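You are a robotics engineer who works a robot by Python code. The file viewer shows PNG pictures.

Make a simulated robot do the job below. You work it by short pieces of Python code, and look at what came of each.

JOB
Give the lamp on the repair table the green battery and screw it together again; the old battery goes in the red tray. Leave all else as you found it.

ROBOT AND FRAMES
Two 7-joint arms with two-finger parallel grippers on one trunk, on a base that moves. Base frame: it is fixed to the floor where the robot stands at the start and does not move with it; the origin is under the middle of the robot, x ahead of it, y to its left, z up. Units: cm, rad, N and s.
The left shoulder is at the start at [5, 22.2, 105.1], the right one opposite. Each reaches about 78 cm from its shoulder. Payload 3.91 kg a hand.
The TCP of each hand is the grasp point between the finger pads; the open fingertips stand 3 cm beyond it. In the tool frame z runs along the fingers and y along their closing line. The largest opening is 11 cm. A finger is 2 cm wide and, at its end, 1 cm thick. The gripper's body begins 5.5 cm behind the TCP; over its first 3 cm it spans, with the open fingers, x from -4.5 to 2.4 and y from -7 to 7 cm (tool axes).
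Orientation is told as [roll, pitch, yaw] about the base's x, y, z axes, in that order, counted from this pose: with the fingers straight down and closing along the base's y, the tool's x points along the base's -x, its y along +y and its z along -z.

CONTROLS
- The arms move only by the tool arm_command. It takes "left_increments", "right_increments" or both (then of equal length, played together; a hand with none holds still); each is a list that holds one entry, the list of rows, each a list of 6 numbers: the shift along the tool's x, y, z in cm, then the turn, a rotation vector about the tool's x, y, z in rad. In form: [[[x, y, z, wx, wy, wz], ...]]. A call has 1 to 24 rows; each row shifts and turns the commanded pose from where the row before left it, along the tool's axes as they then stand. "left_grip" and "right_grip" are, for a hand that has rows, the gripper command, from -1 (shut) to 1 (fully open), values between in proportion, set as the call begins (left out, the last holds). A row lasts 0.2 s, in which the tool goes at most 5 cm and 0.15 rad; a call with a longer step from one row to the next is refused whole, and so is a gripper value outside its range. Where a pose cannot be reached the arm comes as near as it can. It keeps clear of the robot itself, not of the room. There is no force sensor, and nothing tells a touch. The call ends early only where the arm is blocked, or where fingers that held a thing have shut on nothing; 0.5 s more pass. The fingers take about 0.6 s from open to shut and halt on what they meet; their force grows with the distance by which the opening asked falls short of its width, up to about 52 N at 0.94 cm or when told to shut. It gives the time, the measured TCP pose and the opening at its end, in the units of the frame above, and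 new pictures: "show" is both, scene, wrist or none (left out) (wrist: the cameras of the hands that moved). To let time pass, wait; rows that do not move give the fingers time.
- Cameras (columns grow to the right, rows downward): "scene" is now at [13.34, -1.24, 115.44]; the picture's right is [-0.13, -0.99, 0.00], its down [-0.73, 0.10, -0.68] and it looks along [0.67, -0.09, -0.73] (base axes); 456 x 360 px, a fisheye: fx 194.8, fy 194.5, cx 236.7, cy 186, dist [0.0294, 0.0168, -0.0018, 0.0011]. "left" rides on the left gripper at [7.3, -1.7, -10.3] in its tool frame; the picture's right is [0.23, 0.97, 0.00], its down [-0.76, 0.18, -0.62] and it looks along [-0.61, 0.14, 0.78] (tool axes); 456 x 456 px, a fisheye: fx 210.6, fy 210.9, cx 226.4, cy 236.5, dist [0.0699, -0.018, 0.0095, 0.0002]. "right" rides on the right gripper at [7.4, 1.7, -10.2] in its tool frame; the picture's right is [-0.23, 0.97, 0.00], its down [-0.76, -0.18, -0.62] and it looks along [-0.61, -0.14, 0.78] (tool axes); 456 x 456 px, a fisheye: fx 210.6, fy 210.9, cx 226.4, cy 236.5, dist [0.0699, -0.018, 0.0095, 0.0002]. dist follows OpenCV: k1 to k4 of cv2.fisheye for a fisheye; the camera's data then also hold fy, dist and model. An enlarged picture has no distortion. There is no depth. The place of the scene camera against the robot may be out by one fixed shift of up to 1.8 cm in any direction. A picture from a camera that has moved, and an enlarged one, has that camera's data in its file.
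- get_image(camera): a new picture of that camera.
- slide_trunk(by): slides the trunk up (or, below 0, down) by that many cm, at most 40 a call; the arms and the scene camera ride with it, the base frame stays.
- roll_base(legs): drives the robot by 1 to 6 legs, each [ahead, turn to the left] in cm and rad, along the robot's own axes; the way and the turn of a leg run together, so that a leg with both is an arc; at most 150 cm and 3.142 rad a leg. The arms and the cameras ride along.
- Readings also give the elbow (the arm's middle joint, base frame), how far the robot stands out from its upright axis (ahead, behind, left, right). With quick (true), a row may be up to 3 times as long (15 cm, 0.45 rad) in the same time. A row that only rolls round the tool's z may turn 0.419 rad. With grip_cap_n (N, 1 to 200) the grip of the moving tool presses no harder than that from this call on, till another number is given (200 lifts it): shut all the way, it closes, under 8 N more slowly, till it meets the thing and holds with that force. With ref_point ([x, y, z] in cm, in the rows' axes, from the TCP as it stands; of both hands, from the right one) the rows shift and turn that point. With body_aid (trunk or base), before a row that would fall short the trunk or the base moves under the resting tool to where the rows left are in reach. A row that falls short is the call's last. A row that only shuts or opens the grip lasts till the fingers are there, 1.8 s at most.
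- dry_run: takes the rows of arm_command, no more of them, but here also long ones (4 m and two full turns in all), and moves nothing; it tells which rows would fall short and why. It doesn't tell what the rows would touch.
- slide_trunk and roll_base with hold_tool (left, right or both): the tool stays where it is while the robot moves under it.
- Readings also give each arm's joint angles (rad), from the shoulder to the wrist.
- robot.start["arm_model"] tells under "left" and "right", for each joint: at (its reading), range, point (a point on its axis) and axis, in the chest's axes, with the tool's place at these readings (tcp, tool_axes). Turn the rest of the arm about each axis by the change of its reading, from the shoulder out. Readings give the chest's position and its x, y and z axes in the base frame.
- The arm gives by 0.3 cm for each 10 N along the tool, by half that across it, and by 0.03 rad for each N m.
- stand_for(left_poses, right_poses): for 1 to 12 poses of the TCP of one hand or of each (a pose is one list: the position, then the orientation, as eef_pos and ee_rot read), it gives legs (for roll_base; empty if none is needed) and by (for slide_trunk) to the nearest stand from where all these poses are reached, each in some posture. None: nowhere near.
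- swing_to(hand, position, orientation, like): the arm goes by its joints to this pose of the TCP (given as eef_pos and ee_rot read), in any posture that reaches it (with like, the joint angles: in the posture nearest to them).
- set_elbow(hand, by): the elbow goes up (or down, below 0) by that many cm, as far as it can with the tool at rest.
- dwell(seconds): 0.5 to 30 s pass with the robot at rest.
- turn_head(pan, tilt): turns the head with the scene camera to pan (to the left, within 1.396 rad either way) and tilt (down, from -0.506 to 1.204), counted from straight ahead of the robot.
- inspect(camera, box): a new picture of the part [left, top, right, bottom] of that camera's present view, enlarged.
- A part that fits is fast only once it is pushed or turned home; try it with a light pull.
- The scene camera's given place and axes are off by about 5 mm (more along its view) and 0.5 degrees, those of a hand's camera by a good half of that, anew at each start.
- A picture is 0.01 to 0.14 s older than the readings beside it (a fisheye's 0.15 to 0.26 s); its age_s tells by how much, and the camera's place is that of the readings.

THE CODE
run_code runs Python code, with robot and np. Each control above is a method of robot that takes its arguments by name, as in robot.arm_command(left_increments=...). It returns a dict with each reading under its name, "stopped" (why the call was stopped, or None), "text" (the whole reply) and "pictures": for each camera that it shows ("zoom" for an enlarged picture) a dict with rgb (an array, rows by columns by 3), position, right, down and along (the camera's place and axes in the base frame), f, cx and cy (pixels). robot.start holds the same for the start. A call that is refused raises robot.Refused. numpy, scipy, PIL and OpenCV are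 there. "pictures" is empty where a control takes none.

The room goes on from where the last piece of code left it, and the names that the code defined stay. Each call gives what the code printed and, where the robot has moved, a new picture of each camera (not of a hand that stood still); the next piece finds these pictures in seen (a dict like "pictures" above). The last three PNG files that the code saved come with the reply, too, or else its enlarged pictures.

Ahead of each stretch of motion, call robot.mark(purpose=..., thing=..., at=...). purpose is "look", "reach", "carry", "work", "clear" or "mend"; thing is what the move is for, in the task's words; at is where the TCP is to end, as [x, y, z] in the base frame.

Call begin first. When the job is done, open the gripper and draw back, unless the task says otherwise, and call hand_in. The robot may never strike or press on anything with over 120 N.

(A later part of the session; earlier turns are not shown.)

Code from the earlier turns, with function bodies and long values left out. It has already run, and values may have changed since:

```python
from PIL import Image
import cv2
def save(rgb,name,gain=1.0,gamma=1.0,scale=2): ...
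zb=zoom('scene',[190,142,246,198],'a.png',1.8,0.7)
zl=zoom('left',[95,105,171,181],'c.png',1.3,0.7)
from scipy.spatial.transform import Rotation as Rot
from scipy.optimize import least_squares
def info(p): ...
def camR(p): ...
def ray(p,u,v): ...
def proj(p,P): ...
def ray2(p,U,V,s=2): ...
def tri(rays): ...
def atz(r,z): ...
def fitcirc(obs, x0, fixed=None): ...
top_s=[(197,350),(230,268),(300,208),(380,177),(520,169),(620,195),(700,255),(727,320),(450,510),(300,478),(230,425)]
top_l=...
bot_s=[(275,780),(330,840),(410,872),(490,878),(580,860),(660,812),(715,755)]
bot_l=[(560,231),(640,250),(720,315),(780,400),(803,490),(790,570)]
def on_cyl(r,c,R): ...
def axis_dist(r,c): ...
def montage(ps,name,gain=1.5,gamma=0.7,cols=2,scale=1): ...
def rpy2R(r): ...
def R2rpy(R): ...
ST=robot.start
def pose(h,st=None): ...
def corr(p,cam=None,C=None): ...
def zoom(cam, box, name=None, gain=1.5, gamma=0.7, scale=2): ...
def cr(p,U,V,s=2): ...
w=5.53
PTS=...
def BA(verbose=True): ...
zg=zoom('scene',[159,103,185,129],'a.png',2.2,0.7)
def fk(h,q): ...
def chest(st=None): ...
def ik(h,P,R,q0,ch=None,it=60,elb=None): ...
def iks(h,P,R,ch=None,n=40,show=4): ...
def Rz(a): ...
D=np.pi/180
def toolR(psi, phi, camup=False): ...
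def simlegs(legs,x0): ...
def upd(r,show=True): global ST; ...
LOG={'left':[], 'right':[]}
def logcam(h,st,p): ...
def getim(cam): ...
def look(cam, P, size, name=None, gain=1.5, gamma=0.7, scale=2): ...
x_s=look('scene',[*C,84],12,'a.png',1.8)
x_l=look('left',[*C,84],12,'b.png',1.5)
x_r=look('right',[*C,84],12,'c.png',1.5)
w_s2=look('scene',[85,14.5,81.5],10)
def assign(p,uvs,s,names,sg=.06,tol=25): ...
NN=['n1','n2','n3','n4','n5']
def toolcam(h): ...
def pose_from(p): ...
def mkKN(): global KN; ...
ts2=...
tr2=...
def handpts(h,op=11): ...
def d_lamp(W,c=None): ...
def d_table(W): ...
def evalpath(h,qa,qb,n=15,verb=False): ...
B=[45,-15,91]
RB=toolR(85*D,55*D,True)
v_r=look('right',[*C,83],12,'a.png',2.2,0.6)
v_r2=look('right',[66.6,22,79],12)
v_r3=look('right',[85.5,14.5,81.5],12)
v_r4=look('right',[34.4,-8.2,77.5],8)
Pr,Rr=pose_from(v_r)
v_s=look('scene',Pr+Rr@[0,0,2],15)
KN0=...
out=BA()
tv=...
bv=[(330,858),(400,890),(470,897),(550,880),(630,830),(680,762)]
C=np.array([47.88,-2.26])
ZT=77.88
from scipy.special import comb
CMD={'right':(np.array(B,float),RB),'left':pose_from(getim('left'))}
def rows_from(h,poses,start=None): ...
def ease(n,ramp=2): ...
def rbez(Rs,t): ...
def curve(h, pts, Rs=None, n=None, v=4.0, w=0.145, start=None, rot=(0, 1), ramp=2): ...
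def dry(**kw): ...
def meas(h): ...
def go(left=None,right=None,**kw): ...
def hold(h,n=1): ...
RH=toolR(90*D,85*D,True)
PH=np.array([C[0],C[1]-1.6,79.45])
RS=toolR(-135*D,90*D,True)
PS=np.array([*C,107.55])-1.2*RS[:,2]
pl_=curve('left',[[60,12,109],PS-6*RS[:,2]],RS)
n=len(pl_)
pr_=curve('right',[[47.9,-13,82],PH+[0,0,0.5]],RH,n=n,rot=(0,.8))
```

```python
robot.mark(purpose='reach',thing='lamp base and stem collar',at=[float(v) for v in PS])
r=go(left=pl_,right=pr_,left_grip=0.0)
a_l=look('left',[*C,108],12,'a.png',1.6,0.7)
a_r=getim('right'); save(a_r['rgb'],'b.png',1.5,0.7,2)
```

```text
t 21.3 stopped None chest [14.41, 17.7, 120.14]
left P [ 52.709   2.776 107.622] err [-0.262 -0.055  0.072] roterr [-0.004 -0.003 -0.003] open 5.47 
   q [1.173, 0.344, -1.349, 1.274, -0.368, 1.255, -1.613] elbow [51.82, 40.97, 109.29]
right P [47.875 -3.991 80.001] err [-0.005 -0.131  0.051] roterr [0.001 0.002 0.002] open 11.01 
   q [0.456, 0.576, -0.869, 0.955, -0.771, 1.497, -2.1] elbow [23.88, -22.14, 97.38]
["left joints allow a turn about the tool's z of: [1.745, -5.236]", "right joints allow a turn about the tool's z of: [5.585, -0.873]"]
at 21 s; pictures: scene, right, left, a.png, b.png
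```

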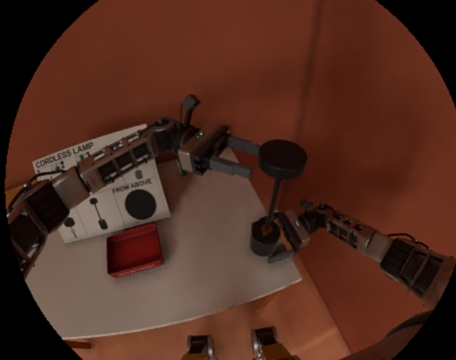

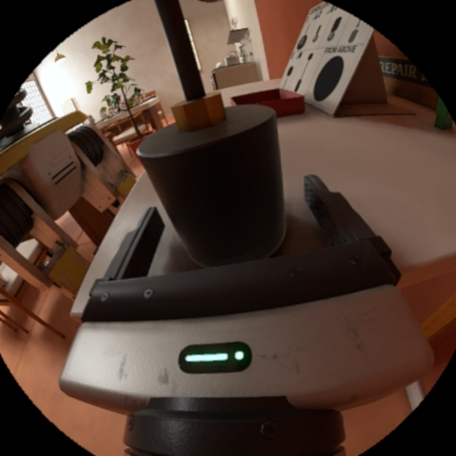

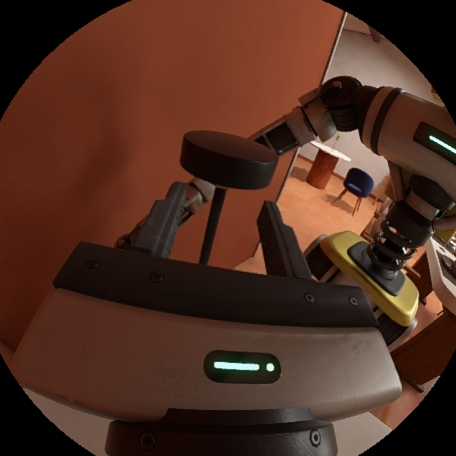

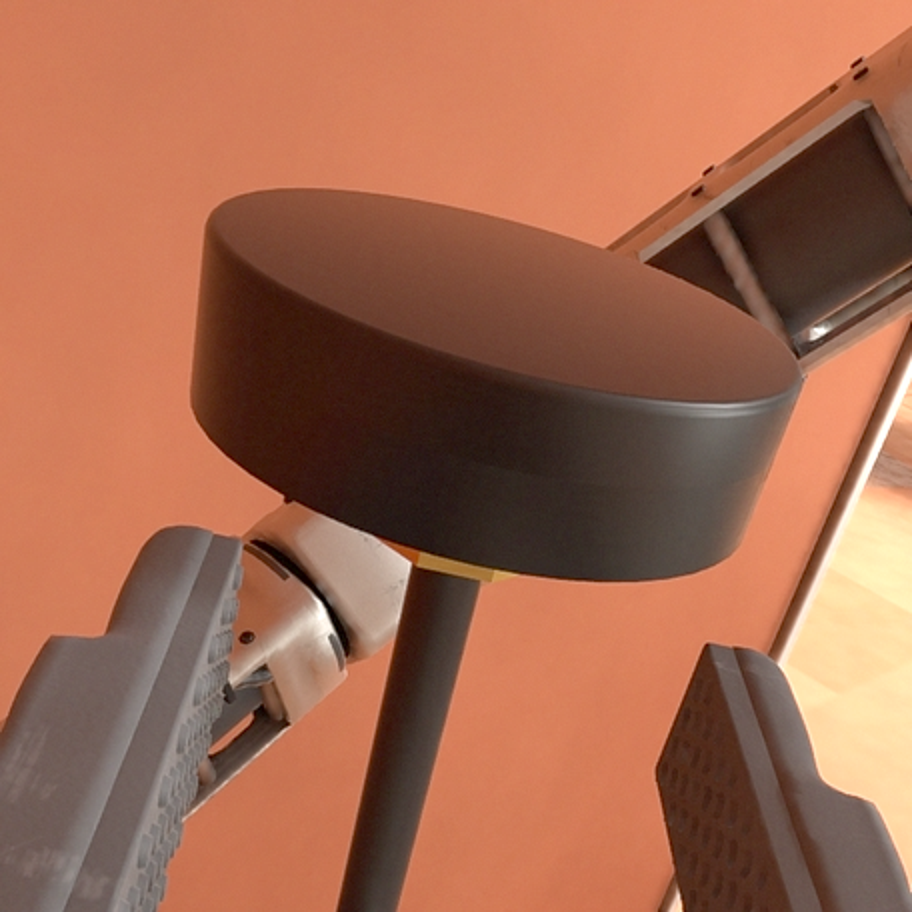

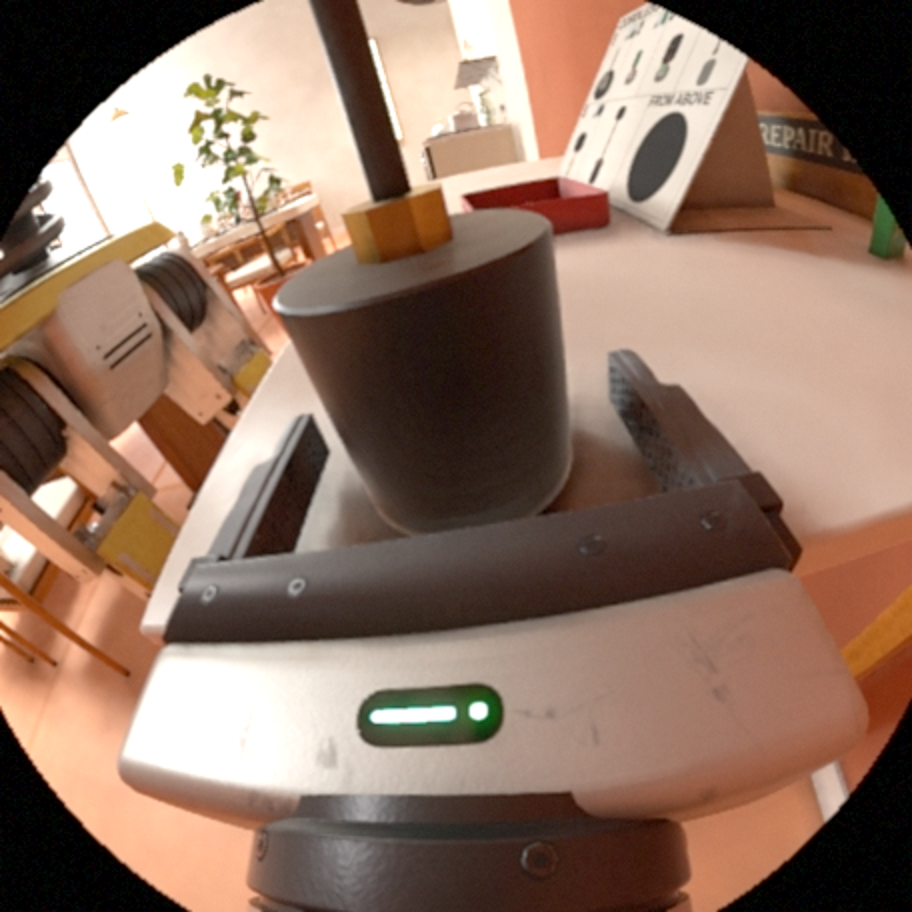

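```python
from PIL import ImageDraw
def circ(c,z,r,n=72): 
    a=np.linspace(0,2*np.pi,n+1); return np.stack([c[0]+r*np.cos(a),c[1]+r*np.sin(a),np.full_like(a,z)],1)
def overlay(p,curves,name,gain=1.6,gamma=0.7,scale=2,dots=True):
    im=np.clip((p['rgb']/255.*gain),0,1)**gamma*255
    im=Image.fromarray(im.astype(np.uint8)); im=im.resize((int(im.width*scale),int(im.height*scale)),Image.BICUBIC)
    d=ImageDraw.Draw(im); cols=['cyan','lime','yellow','magenta','blue','red']
    for i,cv in enumerate(curves):
        uv=proj(corr(p),cv)*scale
        if dots:
            for u,v in uv: d.ellipse([u-1.2,v-1.2,u+1.2,v+1.2],fill=cols[i%6])
        else: d.line([tuple(x) for x in uv],fill=cols[i%6])
    im.save(name)
a_r=look('right',[*C,83],11)
overlay(a_r,[circ(C,85.88,3.85),circ(C,ZT+0.4,3.85),circ(C,87.3,1.407)],'a.png',2.2,0.6)
overlay(a_l,[circ(C,111,4),circ(C,108.85,4),circ(C,107.4,1.407)],'b.png')
print([axis_dist(cr(a_l,*q),C) for q in [(205,230),(191,400),(803,380),(740,540),(410,575),(478,590),(338,905),(402,905)]])
print(on_cyl(cr(a_l,480,564),C,4),on_cyl(cr(a_l,520,372),C,4),on_cyl(cr(a_l,452,574),C,1.3))
a_r2=look('right',[*C,86.6],5,'c.png',1.6)
```

```text
[(3.895, 110.91), (3.878, 108.8), (-3.987, 111.05), (-3.974, 108.85), (0.474, 106.72), (-0.576, 106.76), (0.484, 100.03), (-0.653, 100.38)]
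[ 50.657   0.619 108.927] [ 50.719   0.558 111.111] [ 48.783  -1.324 107.49 ]
at 21 s; pictures: a.png, b.png, c.png
```

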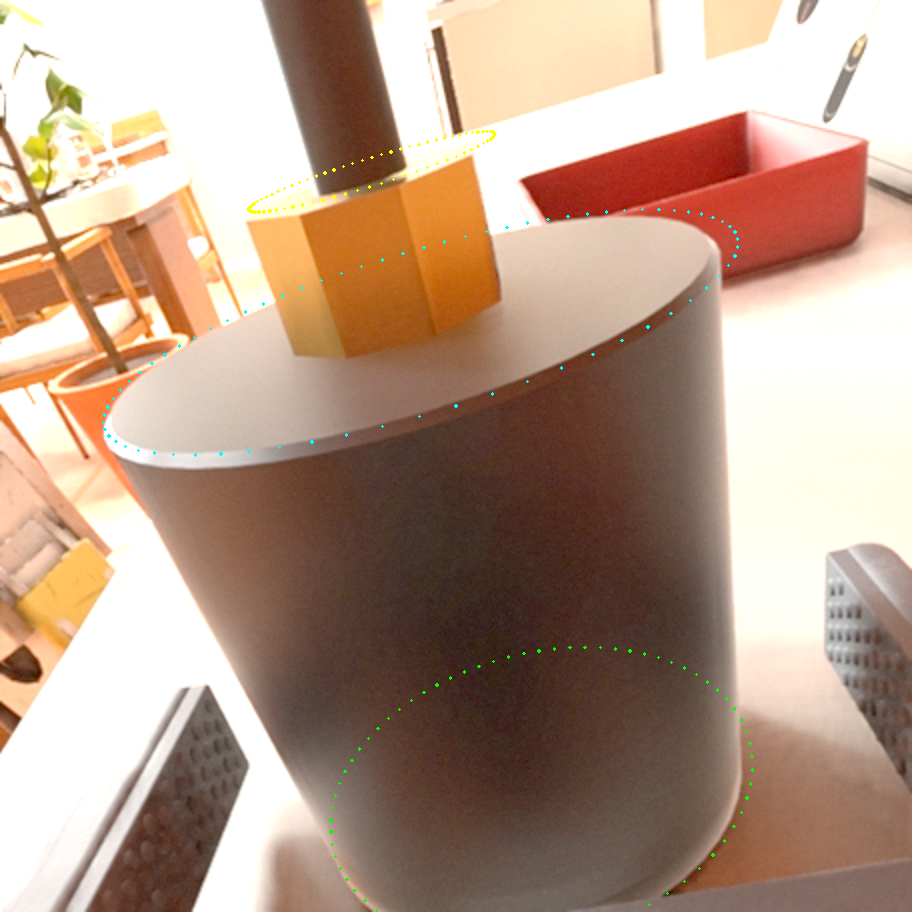

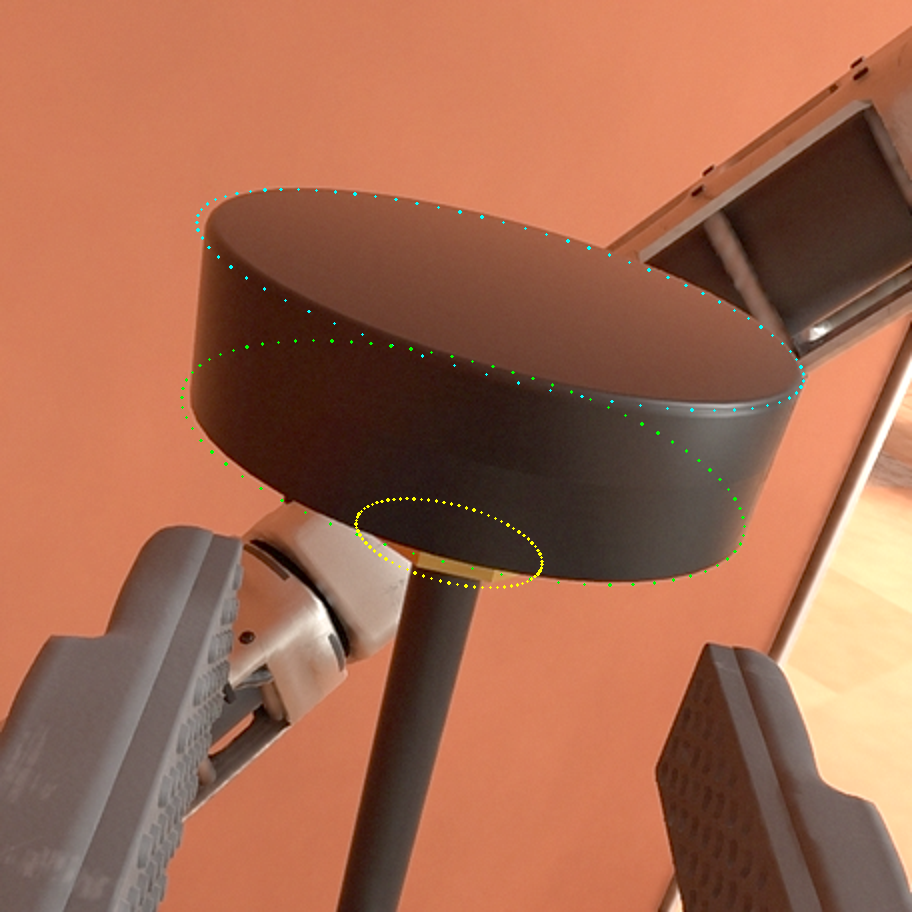

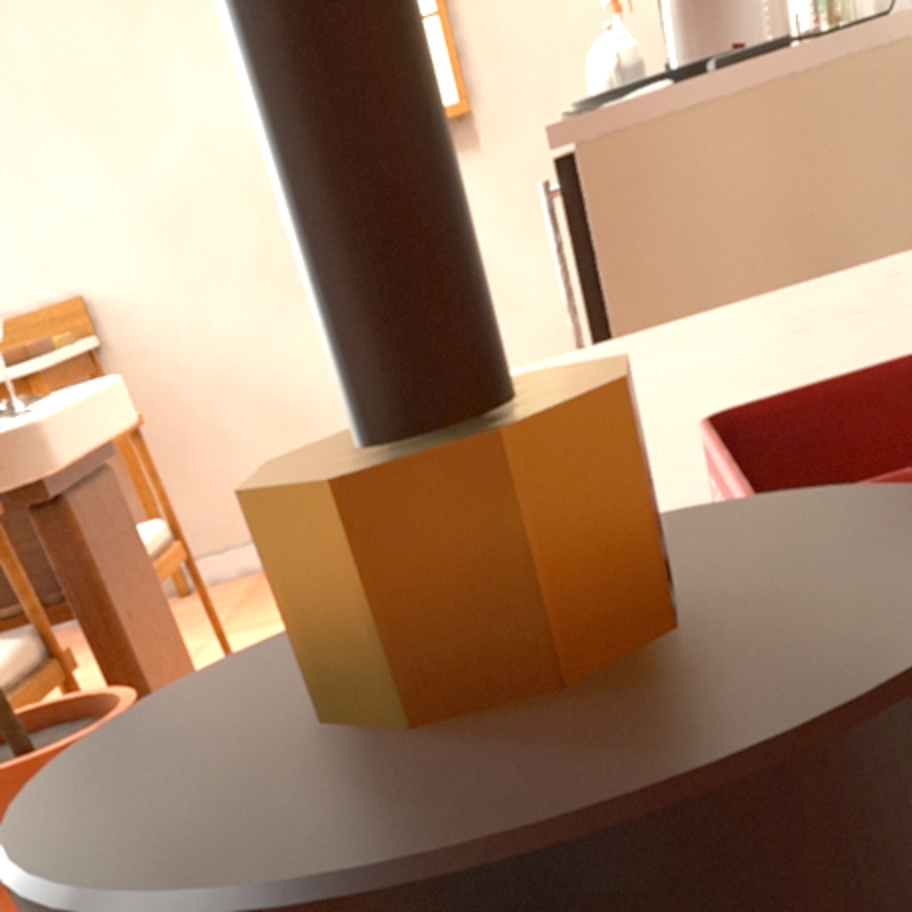

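```python
print([axis_dist(cr(a_r,*q),C) for q in [(122,470),(350,880),(721,280),(741,760)]])
for h in CMD: CMD[h]=meas(h)
PH=np.array([47.82,C[1]-1.6,79.4])
pl_=curve('left',[PS],RS,n=4); pr_=curve('right',[PH],RH,n=4)
r=go(left=pl_,right=pr_)
```

```text
[(3.897, 85.46), (3.798, 78.0), (-3.656, 85.54), (-3.666, 78.28)]
t 22.6 stopped None chest [14.44, 17.74, 120.11]
left P [ 48.719  -1.356 107.365] err [-0.01   0.055 -0.185] roterr [-0.     0.005  0.001] open 5.47 
   q [1.169, 0.274, -1.396, 1.351, -0.372, 1.094, -1.6] elbow [51.99, 39.11, 108.98]
right P [47.949 -3.878 79.439] err [ 0.129 -0.018  0.039] roterr [0.    0.    0.001] open 11.01 
   q [0.457, 0.56, -0.873, 0.923, -0.777, 1.504, -2.117] elbow [24.19, -21.88, 97.14]
["left joints allow a turn about the tool's z of: [1.745, -5.411]", "right joints allow a turn about the tool's z of: [5.585, -0.873]"]
at 23 s; pictures: scene, right, left
```

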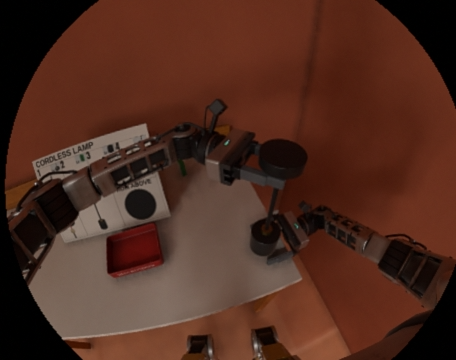

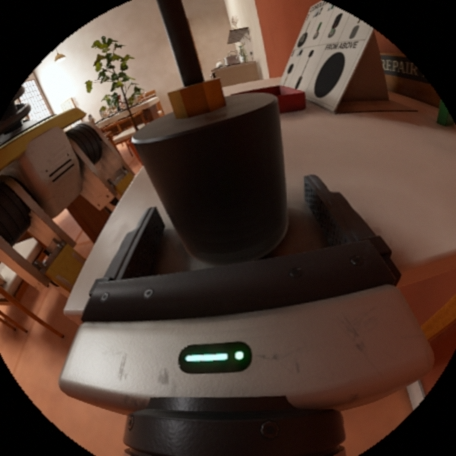

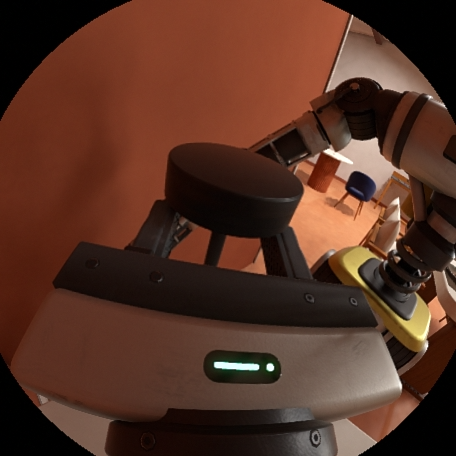

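```python
CMD['right']=(CMD['right'][0]+[0.1,0,0],CMD['right'][1]); CMD['left']=(CMD['left'][0]+[0,0,-0.1],CMD['left'][1])
r=go(left=[(PS,RS)]*4,right=[(PH,RH)]*4,left_grip=-1,right_grip=-1,grip_cap_n=40)
n0=look('right',[*C,86.6],5,'a.png',1.6)
s0=look('scene',[*C,100],32,'b.png',1.8)
```

```text
t 24.5 stopped None chest [14.45, 17.74, 120.1]
left P [ 48.694  -1.454 107.58 ] err [-0.035 -0.043  0.03 ] roterr [0.001 0.006 0.002] open 2.49 
   q [1.171, 0.272, -1.395, 1.351, -0.372, 1.094, -1.597] elbow [51.65, 38.85, 108.98]
right P [47.753 -3.834 79.346] err [-0.067  0.026 -0.054] roterr [-0.002 -0.002 -0.002] open 7.68 
   q [0.45, 0.564, -0.871, 0.935, -0.775, 1.497, -2.117] elbow [23.83, -21.78, 97.34]
["left joints allow a turn about the tool's z of: [1.745, -5.411]", "right joints allow a turn about the tool's z of: [5.585, -0.873]"]
at 25 s; pictures: scene, right, left, a.png, b.png
```

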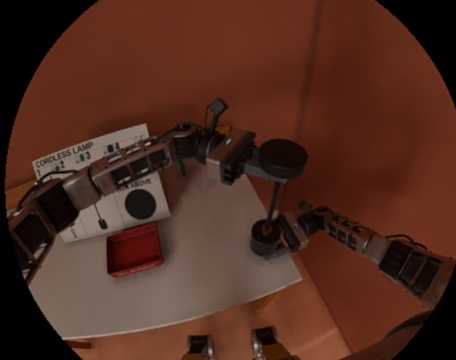

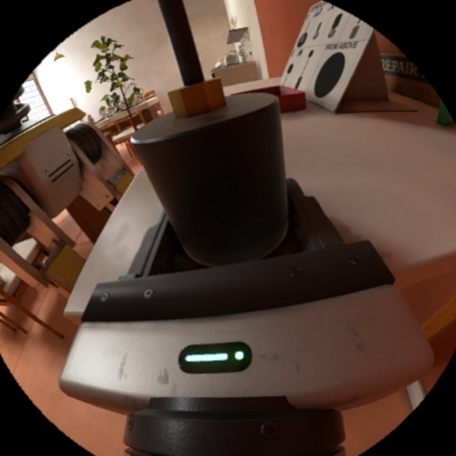

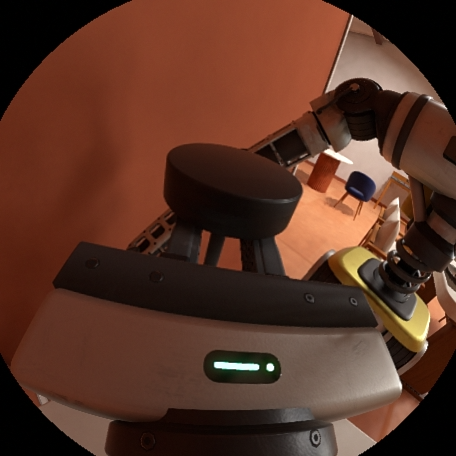

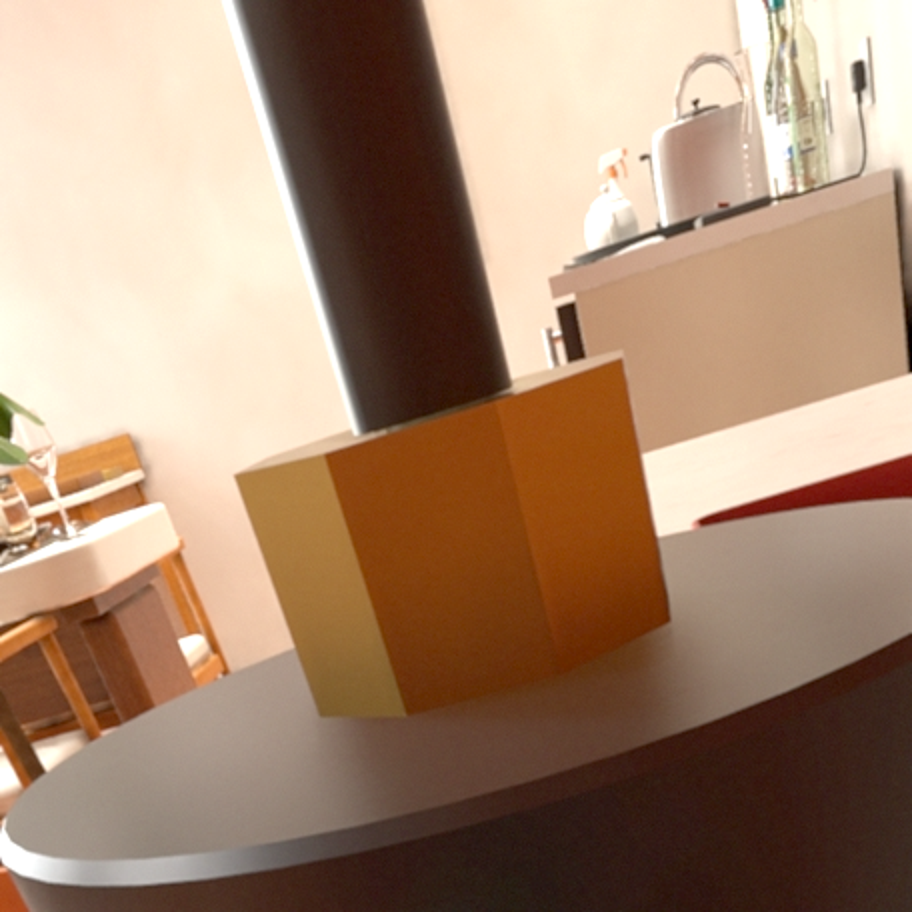

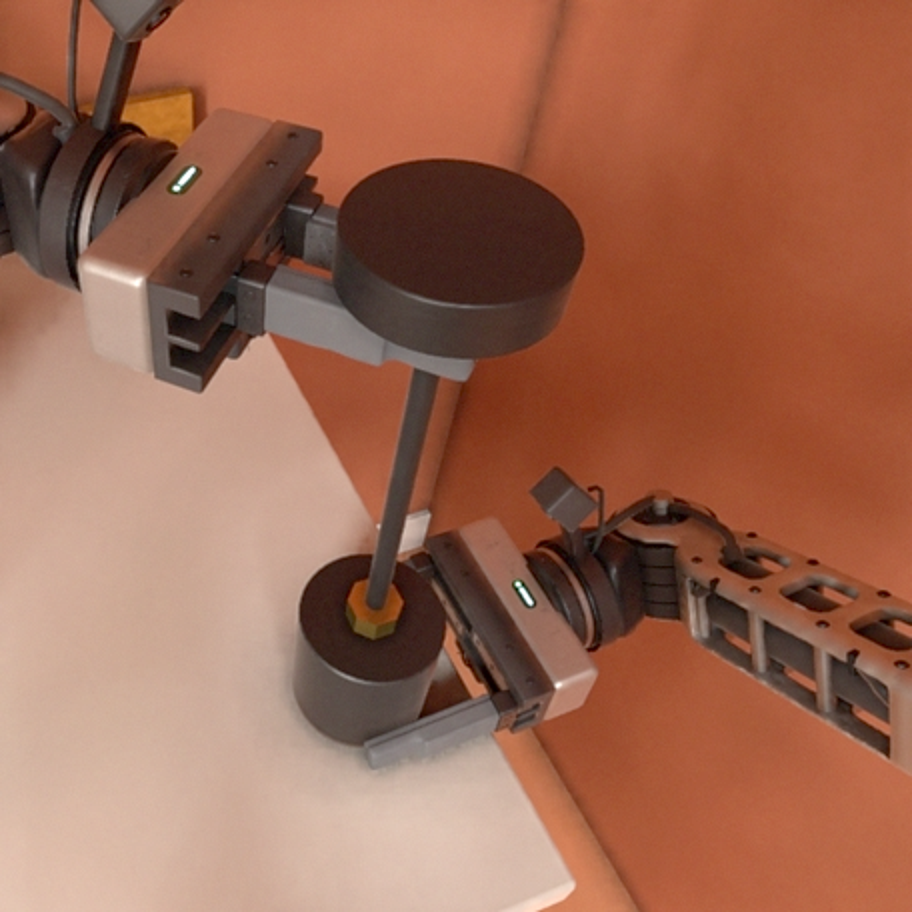

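```python
def spin(h,c,ang,dz=0,n=None,w=0.13,start=None,ramp=2):
    P,R=start or CMD[h]; c3=np.array([c[0],c[1],0.])
    n=n or int(np.ceil(abs(ang)/w))+ramp
    return [(c3+Rz(ang*s_)@(P-c3)+[0,0,dz*s_],Rz(ang*s_)@R) for s_ in ease(n,ramp)]
C=np.array([47.85,-2.26])
ps=spin('left',C,60*D,0.03); print(len(ps))
d=dry(left=ps)
if 'every row' in d['text']:
    robot.mark(purpose='work',thing='lamp stem',at=[float(v) for v in ps[-1][0]])
    r=go(left=ps)
    n1=look('right',[*C,86.6],5,'a.png',1.6)
```

```text
11
every row is in reach
t 27.1 stopped None chest [14.46, 17.73, 120.13]
left P [ 47.697  -1.181 107.526] err [ 0.142 -0.106 -0.054] roterr [0.009 0.006 0.002] open 2.49 
   q [1.152, 0.473, -1.642, 2.164, -0.447, -0.609, -1.571] elbow [50.63, 44.55, 108.88]
["left joints allow a turn about the tool's z of: [2.618, -3.84]"]
at 27 s; pictures: scene, right, left, a.png
```

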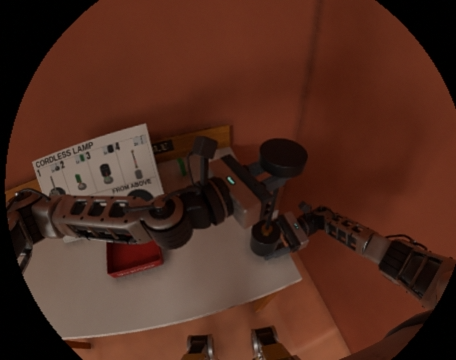

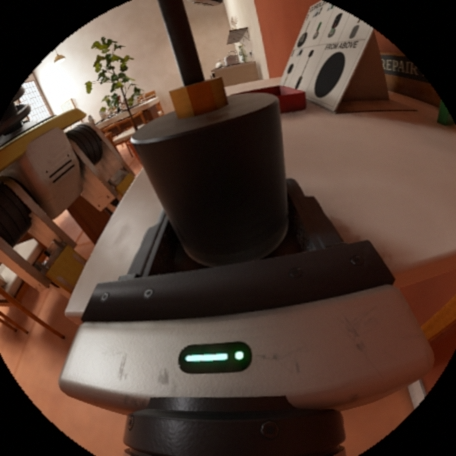

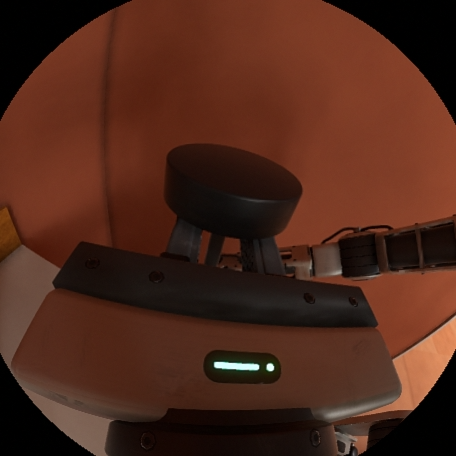

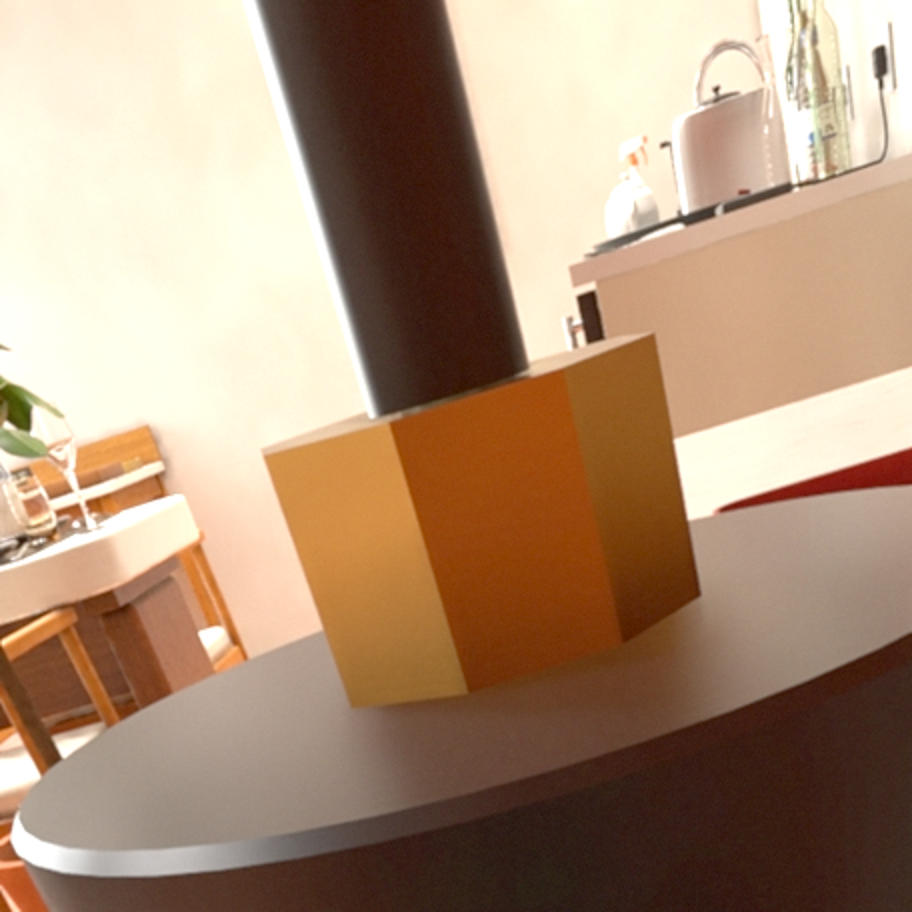

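```python
def samepose(p,ref):
    q=dict(p)
    for k in ('position','right','down','along'): q[k]=ref[k]
    return q
def nutinfo(p,uvs,c=None,ref=None):
    c=CR if c is None else c
    o=[]
    for q in uvs:
        P=on_cyl(cr(samepose(p,ref or n0),*q),c,1.39); o.append((round(float(np.arctan2(P[1]-c[1],P[0]-c[0])/D),1),round(float(P[2]),3)))
    return o
print([axis_dist(cr(n0,*q),C) for q in [(352,425),(510,385),(222,0),(423,0)]])
CR=np.array([47.72,-2.26])
print(nutinfo(n0,[(326,455),(497,402),(406,714),(556,672)]))
print(nutinfo(n1,[(389,421),(564,372),(468,692),(623,643)]))
print(n0['position'],n1['position'])
qa=np.array(ST['left_joint angles'])
for yaw in range(-180,180,30):
    q,e,el,mg=ik('left',[*C,112],toolR(yaw*D,0),[1.9,0,-1.6,1.3,2.0,-1.6,((yaw*D+1.5)+np.pi)%(2*np.pi)-np.pi]); print(yaw,q,round(e,4),el)
```

```text
[(0.653, 87.39), (-0.42, 87.35), (0.664, 89.27), (-0.435, 89.04)]
[(-111.7, 87.325), (-66.6, 87.329), (-112.3, 85.95), (-68.2, 85.956)]
[(-98.2, 87.355), (-52.7, 87.328), (-98.5, 85.951), (-52.8, 85.941)]
[ 49.48 -13.33  87.55] [ 49.58 -13.3   87.55]
-180 [ 1.948 -0.147 -1.626  1.339  1.959 -1.552 -1.46 ] 0.0 [ 49.203  26.572 130.772]
-150 [ 1.948 -0.147 -1.626  1.339  1.959 -1.552 -0.936] 0.0 [ 49.204  26.572 130.772]
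-120 [ 1.948 -0.147 -1.626  1.339  1.959 -1.552 -0.413] 0.0 [ 49.205  26.574 130.771]
-90 [ 1.948 -0.147 -1.626  1.339  1.959 -1.552  0.111] 0.0 [ 49.206  26.577 130.771]
-60 [ 1.948 -0.147 -1.626  1.339  1.959 -1.552  0.635] 0.0 [ 49.208  26.581 130.772]
-30 [ 1.948 -0.147 -1.626  1.34   1.959 -1.552  1.158] 0.0 [ 49.209  26.585 130.773]
0 [ 1.948 -0.146 -1.626  1.34   1.959 -1.552  1.682] 0.0 [ 49.21   26.587 130.774]
30 [ 1.949 -0.146 -1.626  1.34   1.959 -1.552  2.206] 0.0 [ 49.209  26.586 130.775]
60 [ 1.949 -0.147 -1.626  1.34   1.96  -1.552  2.73 ] 0.0 [ 49.208  26.585 130.775]
90 [ 2.331 -0.254 -2.065  1.34   2.512 -1.234  3.002] 0.0003 [ 42.818  25.028 138.988]
120 [ 1.949 -0.147 -1.626  1.34   1.96  -1.552 -2.506] 0.0 [ 49.205  26.577 130.774]
150 [ 1.949 -0.147 -1.626  1.339  1.96  -1.552 -1.983] 0.0 [ 49.204  26.574 130.773]
at 27 s; pictures: none, as the robot has not moved
```

```python
ZH=110.5
P0,Ra=CMD['left']; RT=toolR(120*D,0)
ps=hold('left',2)+curve('left',[P0+[0,0,2.5]-1.0*Ra[:,2],[*C,ZH]],RT)
print(len(ps),[round(d_lamp(P+handpts('left')@R.T),1) for P,R in ps])
d=dry(left=ps)
if 'every row' in d['text']:
    robot.mark(purpose='reach',thing='lamp head',at=[*map(float,C),ZH])
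    r=go(left=ps,left_grip=1)
    h_l=look('left',[*C,110],13)
    overlay(h_l,[circ(C,111.05,4),circ(C,108.9,4),circ(C,87.3,1.407),circ(C,85.9,3.85)],'a.png')
```

```text
15 [np.float64(1.6), np.float64(1.6), np.float64(1.6), np.float64(1.6), np.float64(1.5), np.float64(1.4), np.float64(1.4), np.float64(1.3), np.float64(1.3), np.float64(1.3), np.float64(1.3), np.float64(1.3), np.float64(1.5), np.float64(1.5), np.float64(1.6)]
every row is in reach
t 31.0 stopped None chest [14.48, 17.83, 120.1]
left P [ 47.959  -2.435 110.668] err [ 0.109 -0.175  0.168] roterr [-0.001  0.008  0.004] open 11.0 
   q [2.026, -0.166, -1.761, 1.335, 2.08, -1.436, -2.553] elbow [48.11, 26.36, 132.59]
["left joints allow a turn about the tool's z of: [0.524, -3.142]"]
at 31 s; pictures: scene, right, left, a.png
```

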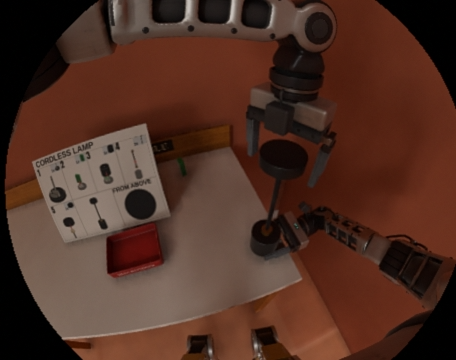

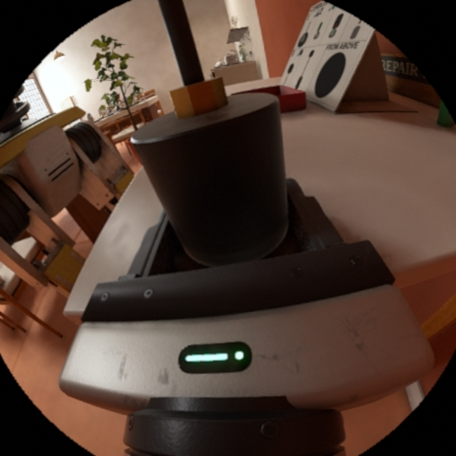

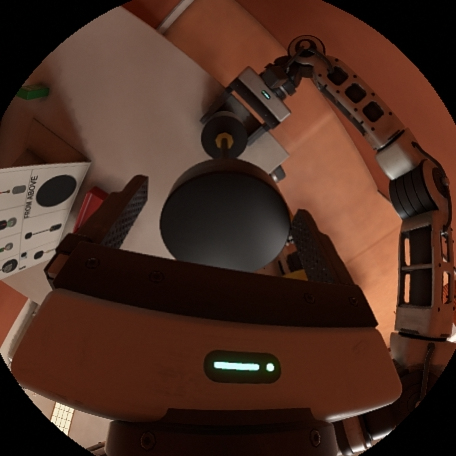

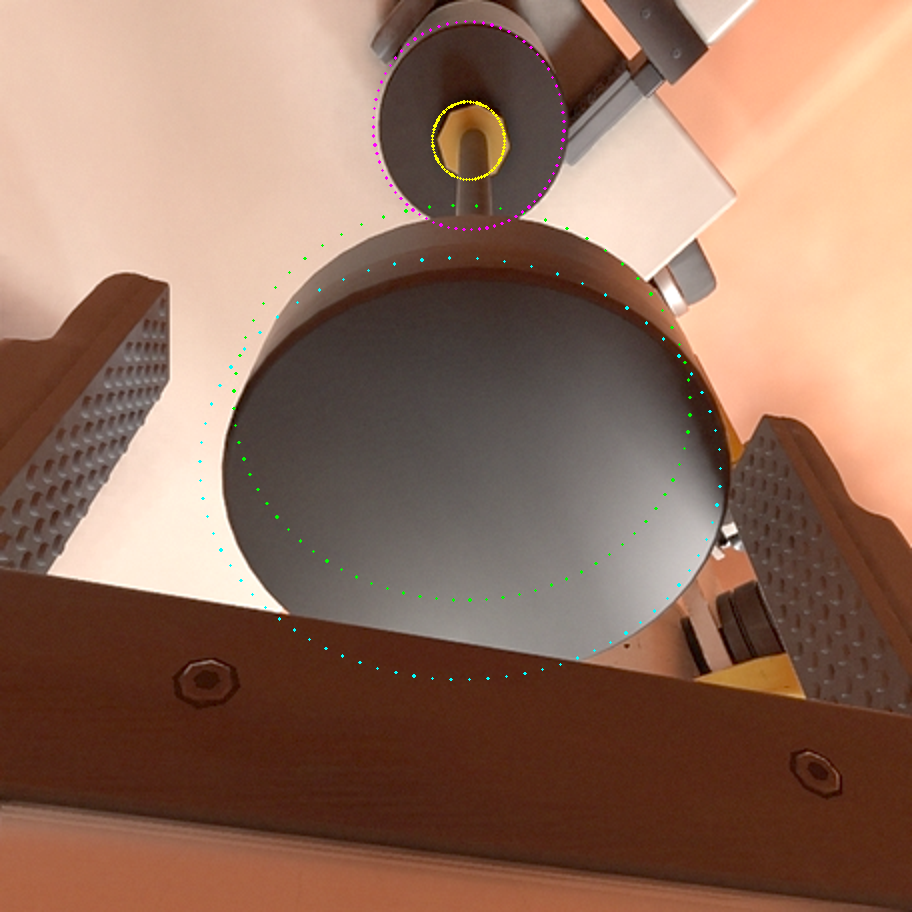

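```python
hl=[(223,470),(245,390),(340,303),(475,268),(600,295),(690,365),(731,470),(700,570),(610,650),(260,580)]
print(fitcirc([cr(h_l,*q) for q in hl],[*C,110.95,4],fixed=[2]))
print(fitcirc([cr(h_l,*q) for q in [(290,305),(370,240),(475,214),(580,236),(660,298)]],[*C,108.9,3.93],fixed=[2,3]))
print(meas('left')[0],ST['left_eef_pos'],ST['left_ee_rot'])
for a in (3.0,5.3):
    d=dry(left=spin('left',CMD['left'][0],a,0,w=0.4))
h_s=look('scene',[*C,109],14)
Pl,Rl=meas('left')
overlay(h_s,[circ(C,111.05,3.93),circ(C,108.9,3.93),np.array([Pl+Rl@[x,y,3] for x in(-1,1) for y in (-w,w)])],'a.png',2.0)
```

```text
(array([ 47.565,  -2.324, 110.95 ,   3.96 ]), np.float64(0.02814316529094052))
(array([ 47.603,  -2.395, 108.9  ,   3.93 ]), np.float64(0.019242603266653724))
[ 47.959  -2.435 110.668] [48.06, -2.35, 110.59] [0.007, -0.004, 2.098]
every row is in reach
every row is in reach
at 31 s; pictures: scene, a.png
```

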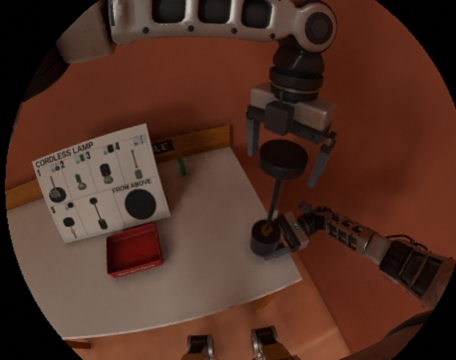

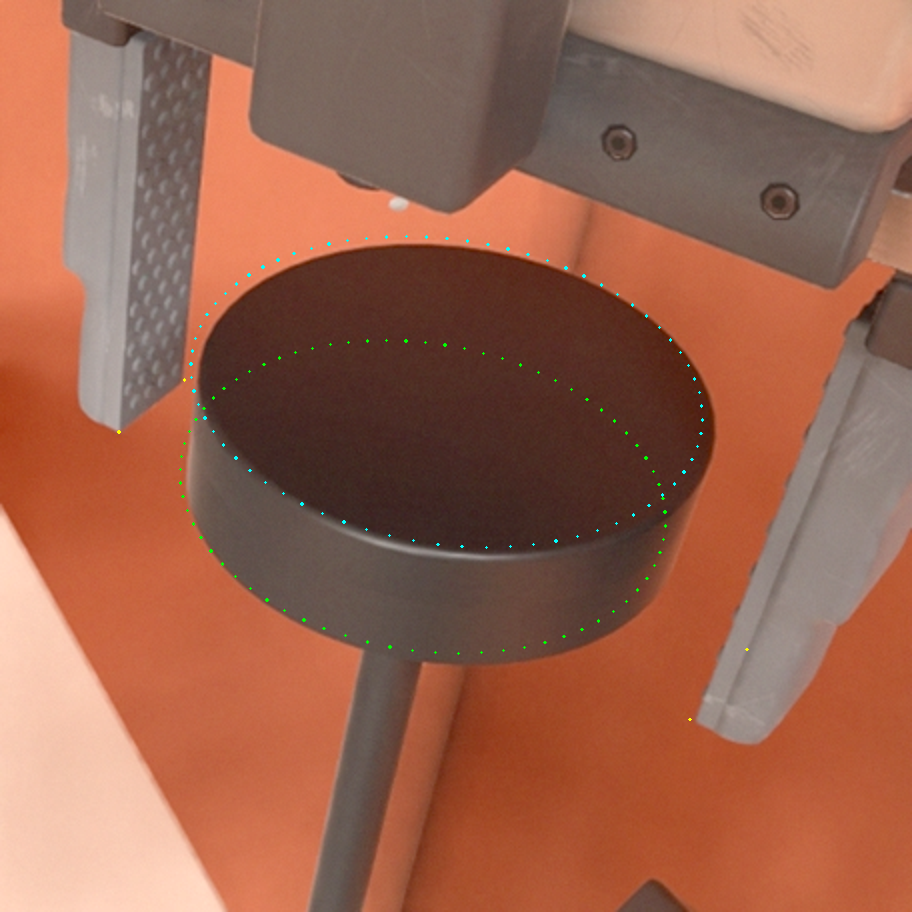

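```python
CMD['left']=meas('left')
CH=np.array([47.58,-2.35])
ps=curve('left',[[*CH,ZH]],toolR(104*D,0),n=4)
r=go(left=ps,left_grip=0.7)
def edgefit(p,c,z,r,angs,half=0.45,fixed=(2,3),polar=0):
    # find strongest radial edge near predicted circle
    g=cv2.GaussianBlur(p['rgb'].astype(np.float32),(0,0),0.8); q=corr(p); rays=[]; uvs=[]
    rr=np.linspace(r-half,r+half,61)
    for a in angs:
        uv=proj(q,np.stack([c[0]+rr*np.cos(a),c[1]+rr*np.sin(a),np.full_like(rr,z)],1))
        if uv.min()<2 or uv.max()>453: continue
        v=cv2.remap(g,(uv[:,0]-.5).astype(np.float32)[None],(uv[:,1]-.5).astype(np.float32)[None],cv2.INTER_LINEAR)[0]
        gr=np.linalg.norm(np.gradient(np.sqrt(v+4),axis=0),axis=1); i=gr.argmax()
        rays.append(ray(q,*uv[i])); uvs.append(uv[i])
    x0=np.array([c[0],c[1],z,r]); free=[i for i in range(4) if i not in fixed]
    def f(v):
        x=x0.copy(); x[free]=v
        return [np.linalg.norm(atz(r_,x[2])[:2]-x[:2])-x[3] for r_ in rays]
    s_=least_squares(f,x0[free],loss='soft_l1',f_scale=.05); s_=least_squares(f,s_.x,loss='cauchy',f_scale=.02)
    x=x0.copy(); x[free]=s_.x
    return x,round(float(np.mean(np.abs(s_.fun)<.04)),2)
def headoff(ztop=110.95):
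    p=look('left',[*CH,110],13); P,R=pose_from(p); a0=np.arctan2(R[1,0],R[0,0])
    x,q=edgefit(p,P[:2],ztop,3.95,a0+np.concatenate([np.linspace(65,125,14),-np.linspace(65,125,14),np.linspace(-40,40,10)])*D)
    print('head',x[:2],'offset',x[:2]-P[:2],q); return p,x
p,x=headoff(); overlay(p,[circ(x,x[2],x[3])],'a.png')
```

```text
t 32.2 stopped None chest [14.49, 17.82, 120.09]
left P [ 47.567  -2.267 110.446] err [-0.013  0.083 -0.054] roterr [ 0.006 -0.003  0.   ] open 9.35 
   q [1.99, -0.162, -1.717, 1.349, 2.023, -1.47, -2.801] elbow [48.21, 26.32, 131.94]
["left joints allow a turn about the tool's z of: [0.175, -3.491]"]
head [47.455 -2.129] offset [-0.113  0.138] 0.5
at 32 s; pictures: scene, left, a.png
```

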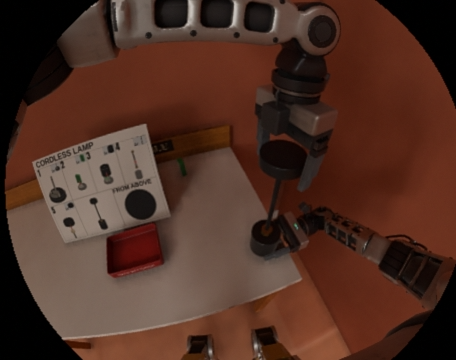

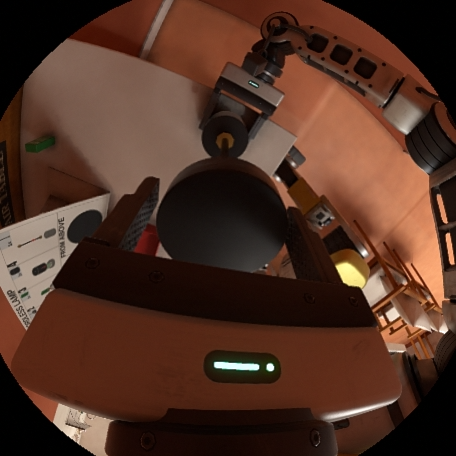

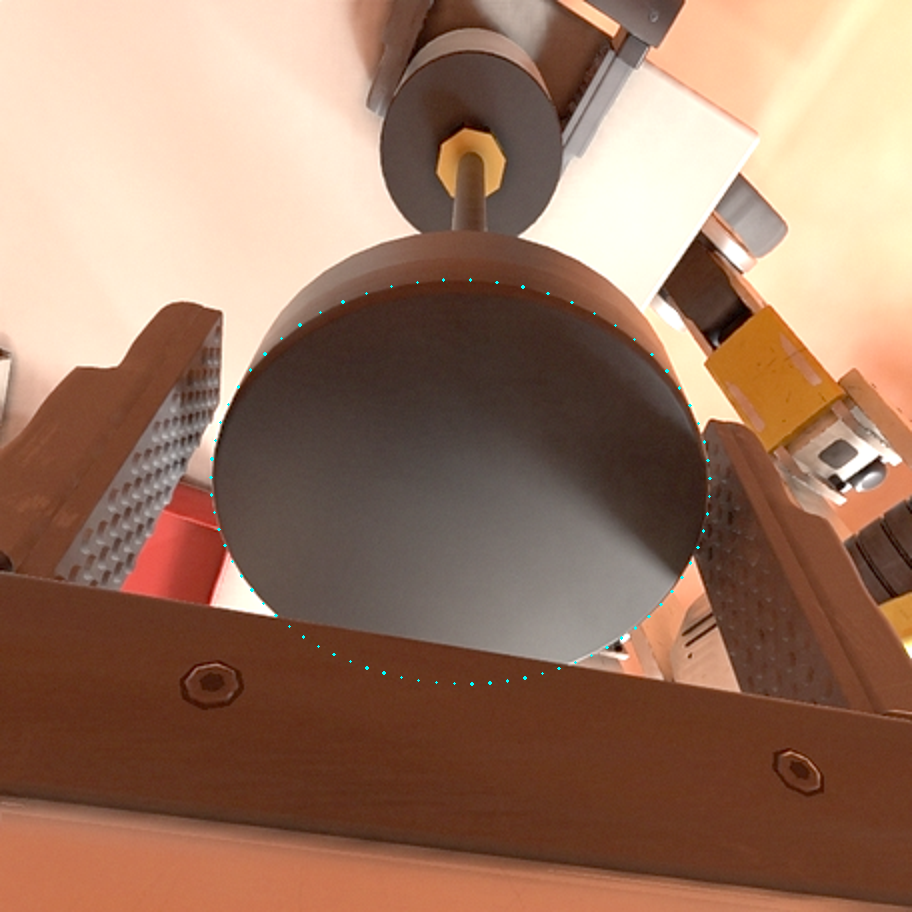

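```python
def raw(h,rows,**kw):
    r=upd(robot.arm_command(**{h+'_increments':[[[float(v) for v in x] for x in rows]]},**kw),False)
    im=getim(h); logcam(h,r,im); P,R=pose_from(im); CMD[h]=(P,R)
    print('t',r['clock'],'stopped',r['stopped'],'chest',r['chest position'])
    print(h,'P',P,r[h+'_eef_pos'],'toolz',R[:,2],'yaw',round(R2rpy(R)[2]/D,1),'open',r[h+'_opening'],'\n   q',r[h+'_joint angles'],'elbow',r[h+'_elbow'])
    print([l for l in r['text'].split('\n') if not l.startswith(('clock','left_','right_','trunk travel','robot x','stands out','chest','head pan'))])
    return r
def rollrows(ang,w=0.41,ramp=1):
    n=int(np.ceil(abs(ang)/w))+ramp
    return [[0,0,0,0,0,-ang*s_] for s_ in np.diff(np.concatenate([[0],ease(n,ramp)]))]
Z6=[0]*6
robot.mark(purpose='work',thing='lamp stem',at=[47.5,-2.2,ZH])
P,R=meas('left')
r=raw('left',[list(R.T@[-0.07,0.06,0])+[0,0,0],Z6,Z6,Z6]+rollrows(5.55),left_grip=-1,grip_cap_n=25)
TOT=60*D+5.55
n2=look('right',[*C,86.6],5,'a.png',1.6)
h2=look('left',[*CH,110],13,'b.png')
```

```text
t 37.0 stopped None chest [14.33, 17.83, 119.98]
left P [ 47.792  -2.251 110.607] [47.69, -2.29, 110.53] toolz [ 0.005  0.002 -1.   ] yaw 62.2 open 7.81 
   q [2.229, -0.223, -1.979, 1.354, 2.354, -1.267, 2.608] elbow [44.77, 25.75, 136.97]
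["left joints allow a turn about the tool's z of: [5.76, -0.524]"]
at 37 s; pictures: scene, left, a.png, b.png
```

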